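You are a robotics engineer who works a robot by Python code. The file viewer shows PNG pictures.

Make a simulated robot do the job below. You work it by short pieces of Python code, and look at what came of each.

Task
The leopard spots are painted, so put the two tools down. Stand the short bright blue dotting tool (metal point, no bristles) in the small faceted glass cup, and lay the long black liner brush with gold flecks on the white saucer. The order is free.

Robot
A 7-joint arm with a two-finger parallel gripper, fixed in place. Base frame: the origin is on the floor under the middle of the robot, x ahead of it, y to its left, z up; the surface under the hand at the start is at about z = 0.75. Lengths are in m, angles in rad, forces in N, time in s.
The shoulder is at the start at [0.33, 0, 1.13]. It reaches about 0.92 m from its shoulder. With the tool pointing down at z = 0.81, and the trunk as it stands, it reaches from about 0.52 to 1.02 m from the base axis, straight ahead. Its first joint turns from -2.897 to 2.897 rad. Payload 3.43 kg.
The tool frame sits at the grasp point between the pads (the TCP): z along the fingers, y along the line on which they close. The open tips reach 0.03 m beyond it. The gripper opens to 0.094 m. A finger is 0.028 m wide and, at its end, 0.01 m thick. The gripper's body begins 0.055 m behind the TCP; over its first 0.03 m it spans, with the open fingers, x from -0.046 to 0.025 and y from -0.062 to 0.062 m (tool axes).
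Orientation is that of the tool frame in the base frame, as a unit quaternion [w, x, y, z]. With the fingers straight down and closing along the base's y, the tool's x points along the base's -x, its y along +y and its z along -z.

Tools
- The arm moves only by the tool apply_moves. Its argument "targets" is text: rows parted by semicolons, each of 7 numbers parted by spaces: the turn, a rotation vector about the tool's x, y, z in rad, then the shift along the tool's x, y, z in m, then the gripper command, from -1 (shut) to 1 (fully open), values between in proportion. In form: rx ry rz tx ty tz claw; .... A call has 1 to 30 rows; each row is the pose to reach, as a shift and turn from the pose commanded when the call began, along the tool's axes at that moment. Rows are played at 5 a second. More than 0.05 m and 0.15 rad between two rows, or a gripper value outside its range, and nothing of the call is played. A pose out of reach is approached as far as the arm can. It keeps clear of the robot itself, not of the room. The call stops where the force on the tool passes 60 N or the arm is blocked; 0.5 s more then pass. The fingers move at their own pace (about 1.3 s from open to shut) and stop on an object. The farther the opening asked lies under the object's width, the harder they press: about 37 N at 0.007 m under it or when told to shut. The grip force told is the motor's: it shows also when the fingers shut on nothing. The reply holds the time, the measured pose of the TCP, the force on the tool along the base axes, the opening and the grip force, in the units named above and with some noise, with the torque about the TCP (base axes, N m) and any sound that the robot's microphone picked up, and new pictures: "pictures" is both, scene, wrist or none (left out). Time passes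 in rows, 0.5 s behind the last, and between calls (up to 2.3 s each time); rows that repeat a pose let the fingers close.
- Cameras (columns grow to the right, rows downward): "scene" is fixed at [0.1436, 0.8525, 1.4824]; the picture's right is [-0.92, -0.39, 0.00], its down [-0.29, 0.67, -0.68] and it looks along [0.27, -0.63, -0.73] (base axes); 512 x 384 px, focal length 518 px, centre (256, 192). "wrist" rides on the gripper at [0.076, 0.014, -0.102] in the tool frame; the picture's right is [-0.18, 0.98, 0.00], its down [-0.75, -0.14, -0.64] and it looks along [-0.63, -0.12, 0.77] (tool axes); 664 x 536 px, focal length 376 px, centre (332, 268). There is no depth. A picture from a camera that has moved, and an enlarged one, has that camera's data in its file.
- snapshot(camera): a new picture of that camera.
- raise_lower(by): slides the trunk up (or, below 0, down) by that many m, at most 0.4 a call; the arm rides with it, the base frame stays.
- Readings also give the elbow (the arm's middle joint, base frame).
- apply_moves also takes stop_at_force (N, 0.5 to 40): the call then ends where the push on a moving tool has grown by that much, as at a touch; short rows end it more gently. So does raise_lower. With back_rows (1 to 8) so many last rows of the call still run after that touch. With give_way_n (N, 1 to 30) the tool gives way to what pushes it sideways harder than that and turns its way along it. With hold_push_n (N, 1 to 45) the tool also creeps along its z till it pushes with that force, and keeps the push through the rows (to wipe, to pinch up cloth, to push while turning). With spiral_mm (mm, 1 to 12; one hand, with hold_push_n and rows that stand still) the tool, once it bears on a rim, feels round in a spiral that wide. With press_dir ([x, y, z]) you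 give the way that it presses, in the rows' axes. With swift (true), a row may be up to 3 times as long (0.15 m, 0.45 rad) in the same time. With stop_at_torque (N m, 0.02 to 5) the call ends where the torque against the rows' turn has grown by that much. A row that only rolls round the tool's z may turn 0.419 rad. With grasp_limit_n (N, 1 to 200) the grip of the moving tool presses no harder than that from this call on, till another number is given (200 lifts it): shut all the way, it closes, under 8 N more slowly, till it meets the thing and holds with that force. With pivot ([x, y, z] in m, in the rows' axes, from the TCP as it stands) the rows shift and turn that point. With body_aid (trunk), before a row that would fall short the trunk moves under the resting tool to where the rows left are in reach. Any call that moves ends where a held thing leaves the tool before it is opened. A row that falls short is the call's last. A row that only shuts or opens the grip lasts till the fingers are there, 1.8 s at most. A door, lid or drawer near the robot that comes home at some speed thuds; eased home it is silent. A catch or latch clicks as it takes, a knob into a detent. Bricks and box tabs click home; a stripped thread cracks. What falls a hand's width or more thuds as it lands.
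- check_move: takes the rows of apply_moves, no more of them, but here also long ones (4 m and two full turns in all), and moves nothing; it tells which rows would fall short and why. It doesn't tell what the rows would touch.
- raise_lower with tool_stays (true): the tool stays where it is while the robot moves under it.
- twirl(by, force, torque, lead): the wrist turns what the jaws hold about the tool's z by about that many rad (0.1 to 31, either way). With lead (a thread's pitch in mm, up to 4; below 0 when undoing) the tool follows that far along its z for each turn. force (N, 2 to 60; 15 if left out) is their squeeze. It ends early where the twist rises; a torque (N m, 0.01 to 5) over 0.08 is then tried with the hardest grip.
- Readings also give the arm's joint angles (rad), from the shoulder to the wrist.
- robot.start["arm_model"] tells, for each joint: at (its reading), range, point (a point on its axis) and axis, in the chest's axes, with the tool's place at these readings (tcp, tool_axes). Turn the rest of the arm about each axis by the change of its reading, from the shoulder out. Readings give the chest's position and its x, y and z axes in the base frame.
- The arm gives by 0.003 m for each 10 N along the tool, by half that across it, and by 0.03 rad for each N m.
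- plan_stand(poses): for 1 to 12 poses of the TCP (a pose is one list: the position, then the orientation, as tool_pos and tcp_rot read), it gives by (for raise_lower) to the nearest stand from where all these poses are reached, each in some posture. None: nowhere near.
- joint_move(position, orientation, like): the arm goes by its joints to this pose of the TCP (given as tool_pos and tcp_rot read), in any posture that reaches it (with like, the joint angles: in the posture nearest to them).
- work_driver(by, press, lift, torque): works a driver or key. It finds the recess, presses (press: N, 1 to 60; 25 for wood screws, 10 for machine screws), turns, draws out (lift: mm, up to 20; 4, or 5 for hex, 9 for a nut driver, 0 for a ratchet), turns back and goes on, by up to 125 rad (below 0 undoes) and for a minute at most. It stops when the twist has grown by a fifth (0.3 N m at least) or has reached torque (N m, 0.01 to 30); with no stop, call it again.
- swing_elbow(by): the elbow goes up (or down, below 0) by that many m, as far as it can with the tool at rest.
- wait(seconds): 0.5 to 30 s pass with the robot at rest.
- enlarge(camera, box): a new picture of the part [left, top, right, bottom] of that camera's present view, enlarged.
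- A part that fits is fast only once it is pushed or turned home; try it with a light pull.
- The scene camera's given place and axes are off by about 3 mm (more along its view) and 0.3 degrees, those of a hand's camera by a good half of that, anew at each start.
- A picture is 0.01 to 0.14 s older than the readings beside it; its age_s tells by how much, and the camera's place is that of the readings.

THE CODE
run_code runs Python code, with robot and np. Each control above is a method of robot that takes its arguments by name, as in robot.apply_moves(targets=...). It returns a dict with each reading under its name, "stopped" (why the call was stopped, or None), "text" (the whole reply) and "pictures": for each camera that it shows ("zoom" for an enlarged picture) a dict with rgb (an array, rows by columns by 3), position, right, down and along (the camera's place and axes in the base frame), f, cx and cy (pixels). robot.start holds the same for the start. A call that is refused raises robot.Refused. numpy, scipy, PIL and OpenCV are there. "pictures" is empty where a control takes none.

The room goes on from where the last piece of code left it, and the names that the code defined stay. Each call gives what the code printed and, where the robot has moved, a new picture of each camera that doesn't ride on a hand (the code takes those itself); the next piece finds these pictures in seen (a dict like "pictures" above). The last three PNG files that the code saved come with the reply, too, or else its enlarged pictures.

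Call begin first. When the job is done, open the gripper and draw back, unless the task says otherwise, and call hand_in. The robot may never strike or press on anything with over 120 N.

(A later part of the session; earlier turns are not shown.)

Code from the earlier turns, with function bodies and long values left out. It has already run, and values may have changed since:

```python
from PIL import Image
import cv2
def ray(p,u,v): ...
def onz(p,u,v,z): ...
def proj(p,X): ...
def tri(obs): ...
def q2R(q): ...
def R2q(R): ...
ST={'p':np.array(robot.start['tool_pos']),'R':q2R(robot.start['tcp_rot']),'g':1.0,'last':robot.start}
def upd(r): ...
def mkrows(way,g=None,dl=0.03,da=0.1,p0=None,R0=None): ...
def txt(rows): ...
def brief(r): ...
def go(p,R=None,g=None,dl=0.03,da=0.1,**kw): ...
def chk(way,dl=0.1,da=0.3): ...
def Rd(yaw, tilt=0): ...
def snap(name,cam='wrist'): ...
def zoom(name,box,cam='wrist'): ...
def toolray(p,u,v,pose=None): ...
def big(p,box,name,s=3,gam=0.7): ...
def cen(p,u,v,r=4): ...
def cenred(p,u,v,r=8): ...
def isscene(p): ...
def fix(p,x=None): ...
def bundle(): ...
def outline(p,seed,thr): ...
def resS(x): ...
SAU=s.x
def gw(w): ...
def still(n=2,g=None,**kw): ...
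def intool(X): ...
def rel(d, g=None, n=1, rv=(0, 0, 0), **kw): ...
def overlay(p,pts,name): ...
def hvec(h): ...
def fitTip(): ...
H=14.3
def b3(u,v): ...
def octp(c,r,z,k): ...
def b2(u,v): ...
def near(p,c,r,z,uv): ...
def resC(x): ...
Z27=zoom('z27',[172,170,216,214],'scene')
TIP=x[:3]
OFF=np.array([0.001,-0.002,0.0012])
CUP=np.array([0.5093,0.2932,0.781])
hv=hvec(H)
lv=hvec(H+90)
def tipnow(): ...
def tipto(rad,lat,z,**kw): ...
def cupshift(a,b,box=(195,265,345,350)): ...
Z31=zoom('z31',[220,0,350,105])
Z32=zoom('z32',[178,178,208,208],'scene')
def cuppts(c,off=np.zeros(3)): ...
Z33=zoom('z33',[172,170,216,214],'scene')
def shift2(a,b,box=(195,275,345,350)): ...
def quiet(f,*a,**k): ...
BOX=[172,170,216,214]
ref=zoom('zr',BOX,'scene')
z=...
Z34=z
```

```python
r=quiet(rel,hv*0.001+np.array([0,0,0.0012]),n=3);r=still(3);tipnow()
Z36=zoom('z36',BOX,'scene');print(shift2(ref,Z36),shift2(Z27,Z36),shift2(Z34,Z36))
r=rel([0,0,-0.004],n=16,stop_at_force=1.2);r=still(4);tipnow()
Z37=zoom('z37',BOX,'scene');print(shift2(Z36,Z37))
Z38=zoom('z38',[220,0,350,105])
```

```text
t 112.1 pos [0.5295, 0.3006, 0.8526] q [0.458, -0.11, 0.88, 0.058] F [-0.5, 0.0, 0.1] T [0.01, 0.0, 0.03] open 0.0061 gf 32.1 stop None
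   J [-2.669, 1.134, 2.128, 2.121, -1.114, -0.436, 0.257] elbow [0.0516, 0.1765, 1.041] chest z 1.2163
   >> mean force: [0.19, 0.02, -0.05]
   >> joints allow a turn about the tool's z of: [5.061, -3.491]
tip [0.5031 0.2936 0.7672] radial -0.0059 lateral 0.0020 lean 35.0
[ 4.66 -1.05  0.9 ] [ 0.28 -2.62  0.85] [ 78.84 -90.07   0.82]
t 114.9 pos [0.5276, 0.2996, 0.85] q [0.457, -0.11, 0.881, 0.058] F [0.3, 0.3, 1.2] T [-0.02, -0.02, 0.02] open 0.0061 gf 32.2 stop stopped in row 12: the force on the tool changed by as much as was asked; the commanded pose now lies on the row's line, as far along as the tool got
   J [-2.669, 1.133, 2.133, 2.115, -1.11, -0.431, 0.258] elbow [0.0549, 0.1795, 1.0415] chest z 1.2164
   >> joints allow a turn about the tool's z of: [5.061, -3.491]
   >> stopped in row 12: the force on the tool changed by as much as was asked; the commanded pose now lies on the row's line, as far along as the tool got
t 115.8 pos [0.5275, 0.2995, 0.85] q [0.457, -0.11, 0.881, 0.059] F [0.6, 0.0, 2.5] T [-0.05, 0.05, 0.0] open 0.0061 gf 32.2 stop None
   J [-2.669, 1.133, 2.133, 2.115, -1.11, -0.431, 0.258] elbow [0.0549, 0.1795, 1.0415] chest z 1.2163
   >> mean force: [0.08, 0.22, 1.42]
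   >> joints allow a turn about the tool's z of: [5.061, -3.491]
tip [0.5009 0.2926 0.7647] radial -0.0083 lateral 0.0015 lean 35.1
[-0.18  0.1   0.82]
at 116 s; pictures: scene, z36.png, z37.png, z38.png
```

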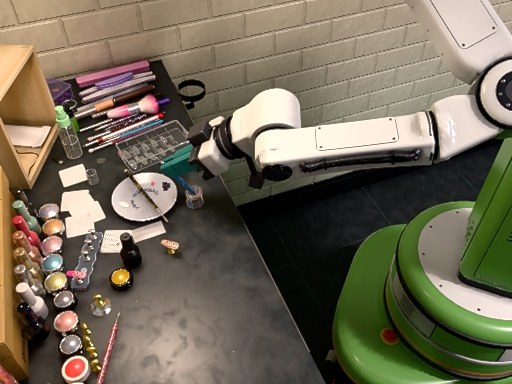

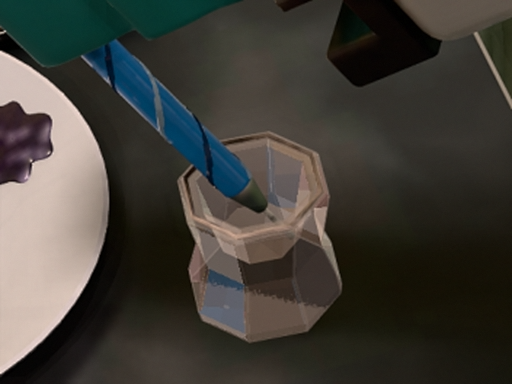

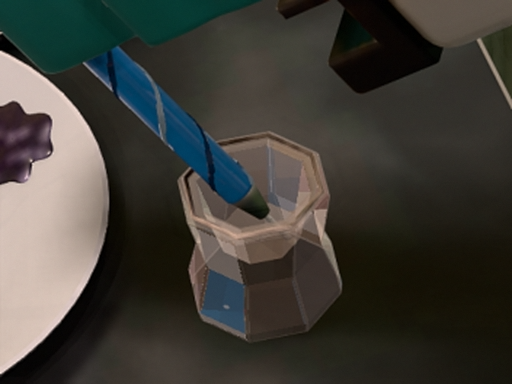

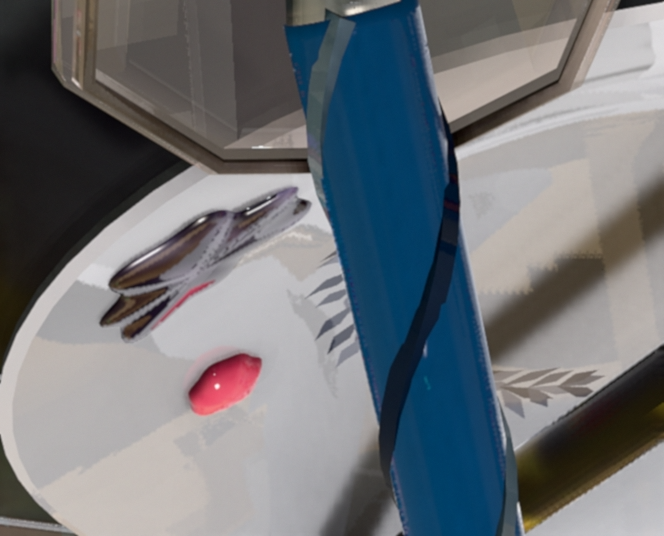

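```python
r=quiet(rel,np.array([0,0,0.0007]),n=2);r=still(3);tipnow()
ref=zoom('zr',BOX,'scene')
def rimshift(a,b): return shift2(a,b,(275,128,335,175))
for i,a in enumerate([3,2,1,1]):
    r=quiet(rel,[0,0,0],n=4,rv=lv*np.radians(a),pivot=[float(t) for t in TIP]);r=quiet(still,3)
    z=zoom('zs',BOX,'scene');sh=rimshift(ref,z);print(i,sh,shift2(ref,z),[l for l in r['text'].split('\n') if 'mean' in l],end=' ');tipnow()
    if np.hypot(*sh[:2])>1.5: break
Z39=z
Z40=zoom('z40',[220,0,350,105])
```

```text
t 117.1 pos [0.5274, 0.2997, 0.8512] q [0.457, -0.109, 0.881, 0.057] F [-0.5, 0.9, -0.2] T [0.01, 0.02, 0.0] open 0.0061 gf 32.3 stop None
   J [-2.669, 1.134, 2.131, 2.117, -1.11, -0.431, 0.257] elbow [0.0549, 0.1795, 1.0415] chest z 1.2163
   >> mean force: [-0.06, 0.23, -0.14]
   >> joints allow a turn about the tool's z of: [5.061, -3.491]
tip [0.5008 0.2927 0.7659] radial -0.0084 lateral 0.0016 lean 35.2
0 [-0.35  0.37  0.96] [0.03 0.   1.  ] ['mean force: [0.07, 0.22, -0.26]'] tip [0.5015 0.2929 0.7664] radial -0.0076 lateral 0.0017 lean 38.3
1 [1.22 0.03 0.94] [ 1.89 -0.75  0.84] ['mean force: [0.21, 0.03, 0.05]'] tip [0.5009 0.2921 0.7659] radial -0.0084 lateral 0.0010 lean 40.0
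2 [ 1.32 -0.05  0.94] [ 1.88 -0.75  0.84] ['mean force: [-0.02, -0.17, 0.29]'] tip [0.4999 0.2929 0.766 ] radial -0.0092 lateral 0.0020 lean 41.2
3 [-0.73 -0.43  0.92] [-0.55 -1.76  0.76] ['mean force: [-0.19, 0.15, 0.22]'] tip [0.5016 0.2927 0.7644] radial -0.0076 lateral 0.0014 lean 41.9
at 124 s; pictures: scene, zr.png, zs.png, z40.png
```

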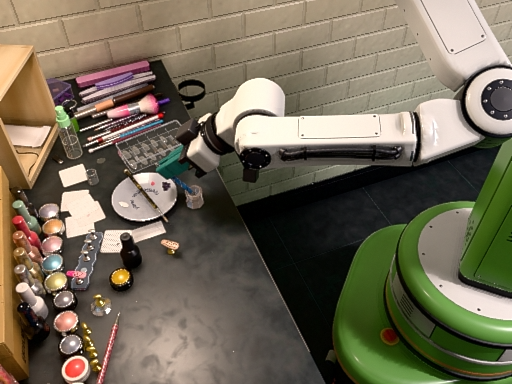

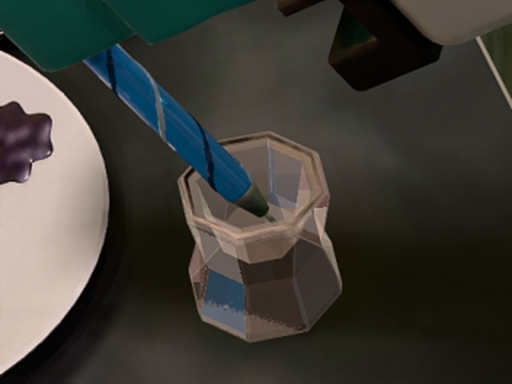

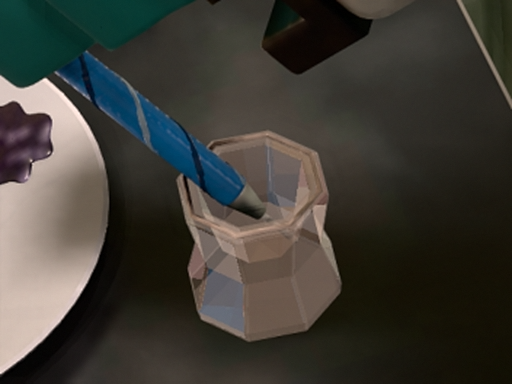

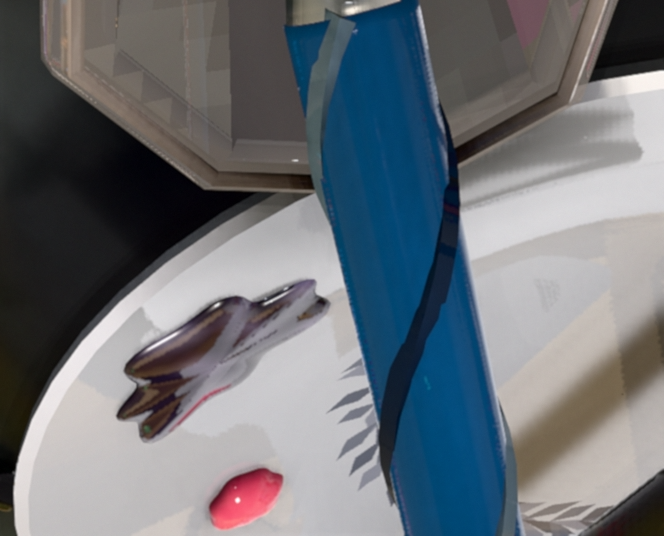

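```python
rows=[[0,0,0,0,0,0,gw(w)] for w in (0.010,0.010,0.010,0.011,0.012,0.013,0.014,0.014)]
ST['g']=gw(0.014)
r=robot.apply_moves(targets=txt(rows));upd(r);brief(r)
Z41=zoom('z41',[140,140,230,220],'scene')
r=robot.wait(seconds=3);upd(r);brief(r)
Z42=zoom('z42',[140,140,230,220],'scene')
W29=snap('w29')
```

```text
t 126.3 pos [0.538, 0.3019, 0.846] q [0.404, -0.114, 0.906, 0.05] F [0.0, -0.3, -0.1] T [0.0, 0.0, 0.02] open 0.0141 gf 0.1 stop None
   J [-2.608, 1.091, 2.039, 2.135, -1.018, -0.648, 0.127] elbow [0.0718, 0.1926, 1.0305] chest z 1.2163
   >> mean force: [-0.07, -0.25, 0.1]
   >> joints allow a turn about the tool's z of: [5.061, -3.491]
t 129.3 pos [0.538, 0.3019, 0.846] q [0.404, -0.114, 0.906, 0.05] F [0.1, 0.0, -1.3] T [0.01, 0.03, 0.01] open 0.0141 gf 0.1 stop None
   J [-2.608, 1.091, 2.039, 2.135, -1.018, -0.648, 0.127] elbow [0.0718, 0.1926, 1.0305] chest z 1.2163
   >> mean force: [-0.03, 0.03, 0.04]
at 129 s; pictures: scene, z41.png, z42.png, w29.png
```

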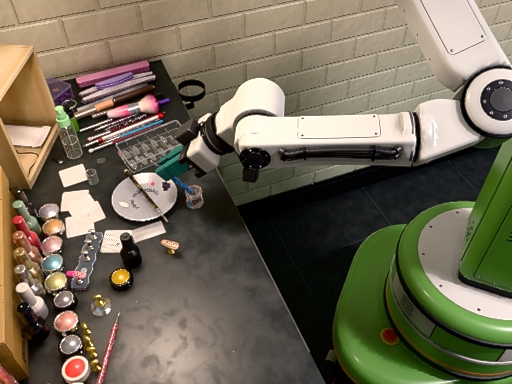

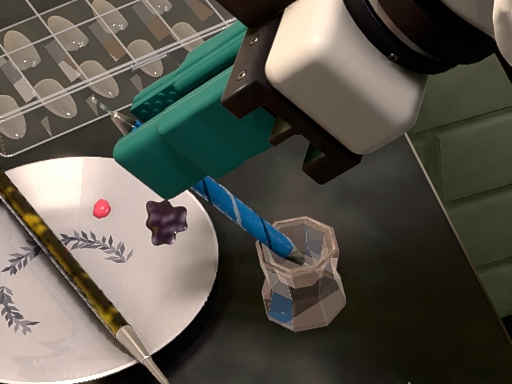

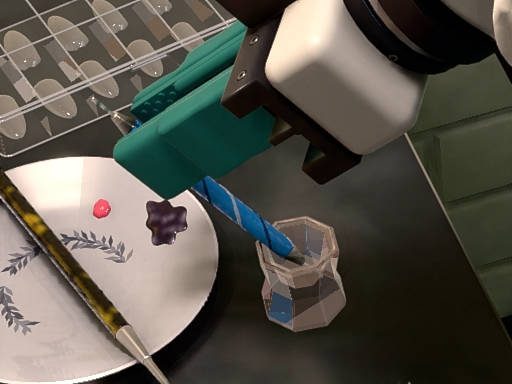

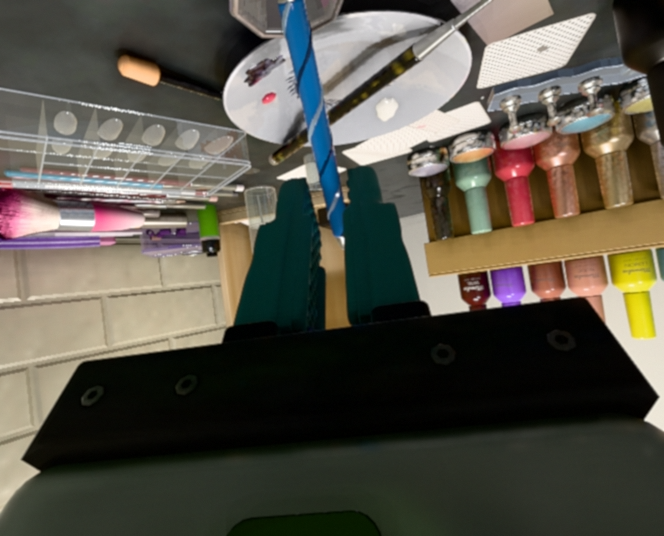

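```python
r=still(3,g=gw(0.035))
r=rel(-ST['R'][:,2]*0.02,n=8)
r=rel(-ST['R'][:,2]*0.03+np.array([0,0,0.01]),n=6)
W30=snap('w30')
r=rel([0,0,0.07],n=6,g=1)
Z43=zoom('z43',[105,140,225,230],'scene')
r=robot.wait(seconds=20);upd(r);brief(r)
Z44=zoom('z44',[105,140,225,230],'scene')
```

```text
t 130.5 pos [0.538, 0.3021, 0.8464] q [0.402, -0.114, 0.907, 0.049] F [-0.2, 0.7, 0.4] T [0.02, 0.04, 0.01] open 0.0352 gf 0.1 stop None
   J [-2.606, 1.093, 2.037, 2.135, -1.018, -0.648, 0.127] elbow [0.0714, 0.1948, 1.0318] chest z 1.2163
   >> mean force: [0.04, -0.01, 0.08]
   >> joints allow a turn about the tool's z of: [5.061, -3.491]
t 132.6 pos [0.5234, 0.2981, 0.8606] q [0.402, -0.114, 0.907, 0.049] F [-0.1, -0.7, 0.3] T [0.02, 0.0, 0.02] open 0.0352 gf 0.0 stop None
   J [-2.642, 1.138, 2.04, 2.176, -1.052, -0.642, 0.136] elbow [0.0559, 0.1851, 1.0507] chest z 1.2163
   >> joints allow a turn about the tool's z of: [5.061, -3.316]
t 134.2 pos [0.5023, 0.2926, 0.8901] q [0.402, -0.114, 0.907, 0.049] F [-0.6, -0.2, -0.3] T [-0.01, -0.01, -0.04] open 0.0352 gf 0.0 stop None
   J [-2.695, 1.218, 2.018, 2.253, -1.124, -0.642, 0.141] elbow [0.0355, 0.1815, 1.076] chest z 1.2163
   >> joints allow a turn about the tool's z of: [5.061, -3.316]
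t 135.8 pos [0.5023, 0.292, 0.9611] q [0.402, -0.114, 0.907, 0.049] F [1.2, -0.3, -0.7] T [0.0, -0.02, 0.01] open 0.0942 gf 0.1 stop None
   J [-2.67, 1.304, 1.84, 2.356, -1.227, -0.742, 0.042] elbow [0.0288, 0.1925, 1.1088] chest z 1.2163
   >> joints allow a turn about the tool's z of: [4.712, -3.316]
t 155.8 pos [0.5022, 0.292, 0.9607] q [0.402, -0.114, 0.907, 0.049] F [0.4, -0.4, -0.8] T [-0.01, 0.01, -0.01] open 0.0942 gf 0.1 stop None
   J [-2.67, 1.304, 1.841, 2.356, -1.227, -0.742, 0.044] elbow [0.0276, 0.1945, 1.1061] chest z 1.2163
   >> mean force: [-0.02, 0.01, 0.04]
at 156 s; pictures: scene, w30.png, z43.png, z44.png
```

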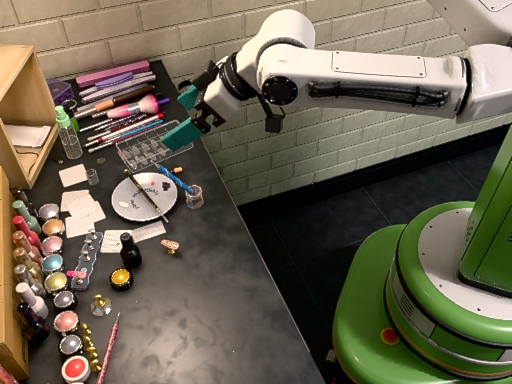

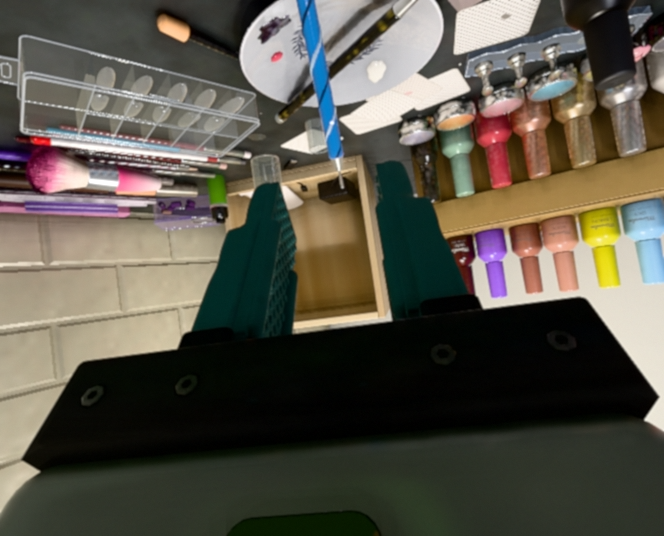

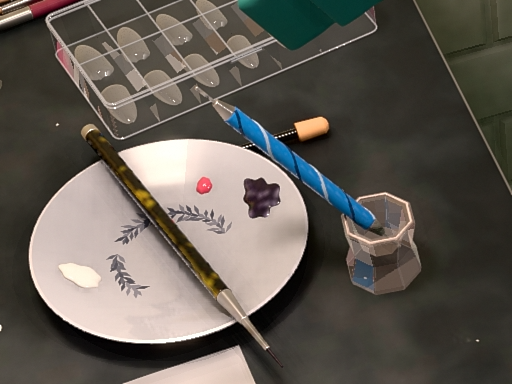

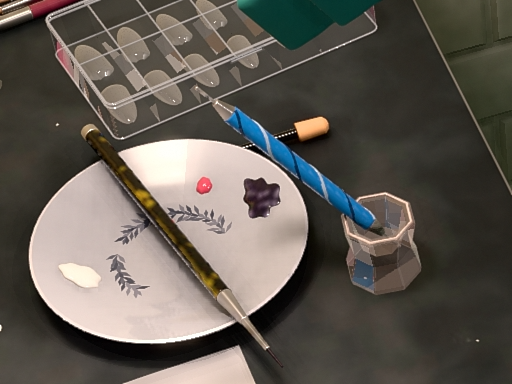

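```python
r=go([0.53,0.295,1.03],Rd(H,20),dl=0.02,da=0.07)
r=go([0.57,0.295,1.075],Rd(0,0),dl=0.02,da=0.07)
r=robot.wait(seconds=10);upd(r)
W31=snap('w31')
Z45=zoom('z45',[105,140,225,230],'scene')
S_end=robot.snapshot(camera='scene')['pictures']['scene']
a=robot.start['pictures']['scene']['rgb'];b=S_end['rgb']
d=np.abs(cv2.GaussianBlur(a.astype(np.float32),(0,0),1)-cv2.GaussianBlur(b.astype(np.float32),(0,0),1)).max(2)
d=np.repeat(np.clip(d*3,0,255).astype(np.uint8)[...,None],3,2)
im=np.hstack([a[:,:330],b[:,:330],d[:,:330]]);Image.fromarray(im).resize((1485,576),Image.BICUBIC).save('cmp.png')
```

```text
t 157.6 pos [0.5297, 0.295, 1.0306] q [0.173, -0.123, 0.977, 0.024] F [0.1, 0.3, 0.2] T [-0.01, 0.02, 0.03] open 0.0942 gf 0.1 stop None
   J [-2.225, 1.604, 1.546, 2.265, -1.503, -1.237, -0.307] elbow [0.1341, 0.317, 1.2297] chest z 1.2152
   >> joints allow a turn about the tool's z of: [3.316, -2.618]
t 159.5 pos [0.5699, 0.2955, 1.0739] q [-0.001, 0.003, 1.0, 0.0] F [0.1, -0.4, 0.1] T [-0.06, 0.01, 0.0] open 0.0942 gf 0.0 stop None
   J [-1.908, 1.778, 1.543, 2.005, -1.773, -1.511, -0.091] elbow [0.2455, 0.3555, 1.2933] chest z 1.2153
   >> joints allow a turn about the tool's z of: [3.142, -2.967]
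at 170 s; pictures: scene, w31.png, z45.png, cmp.png
```

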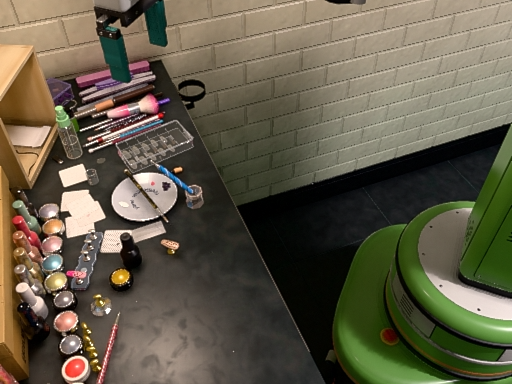

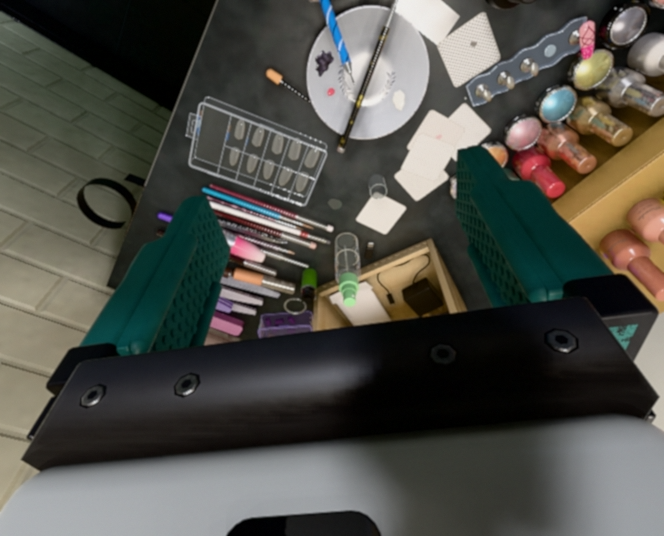

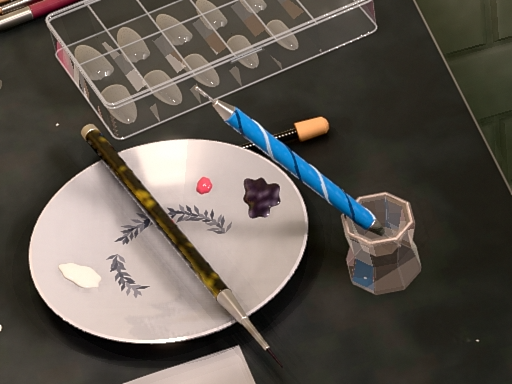

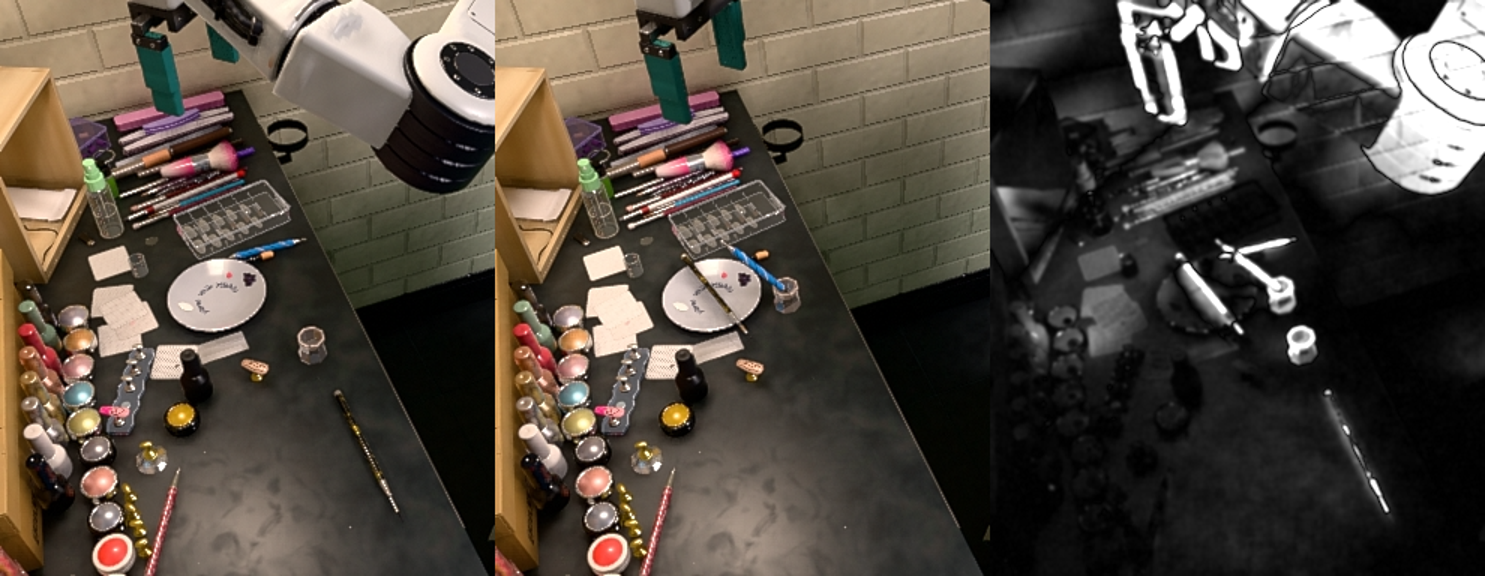

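Request:
hand_in()

```text
Handed in.
```

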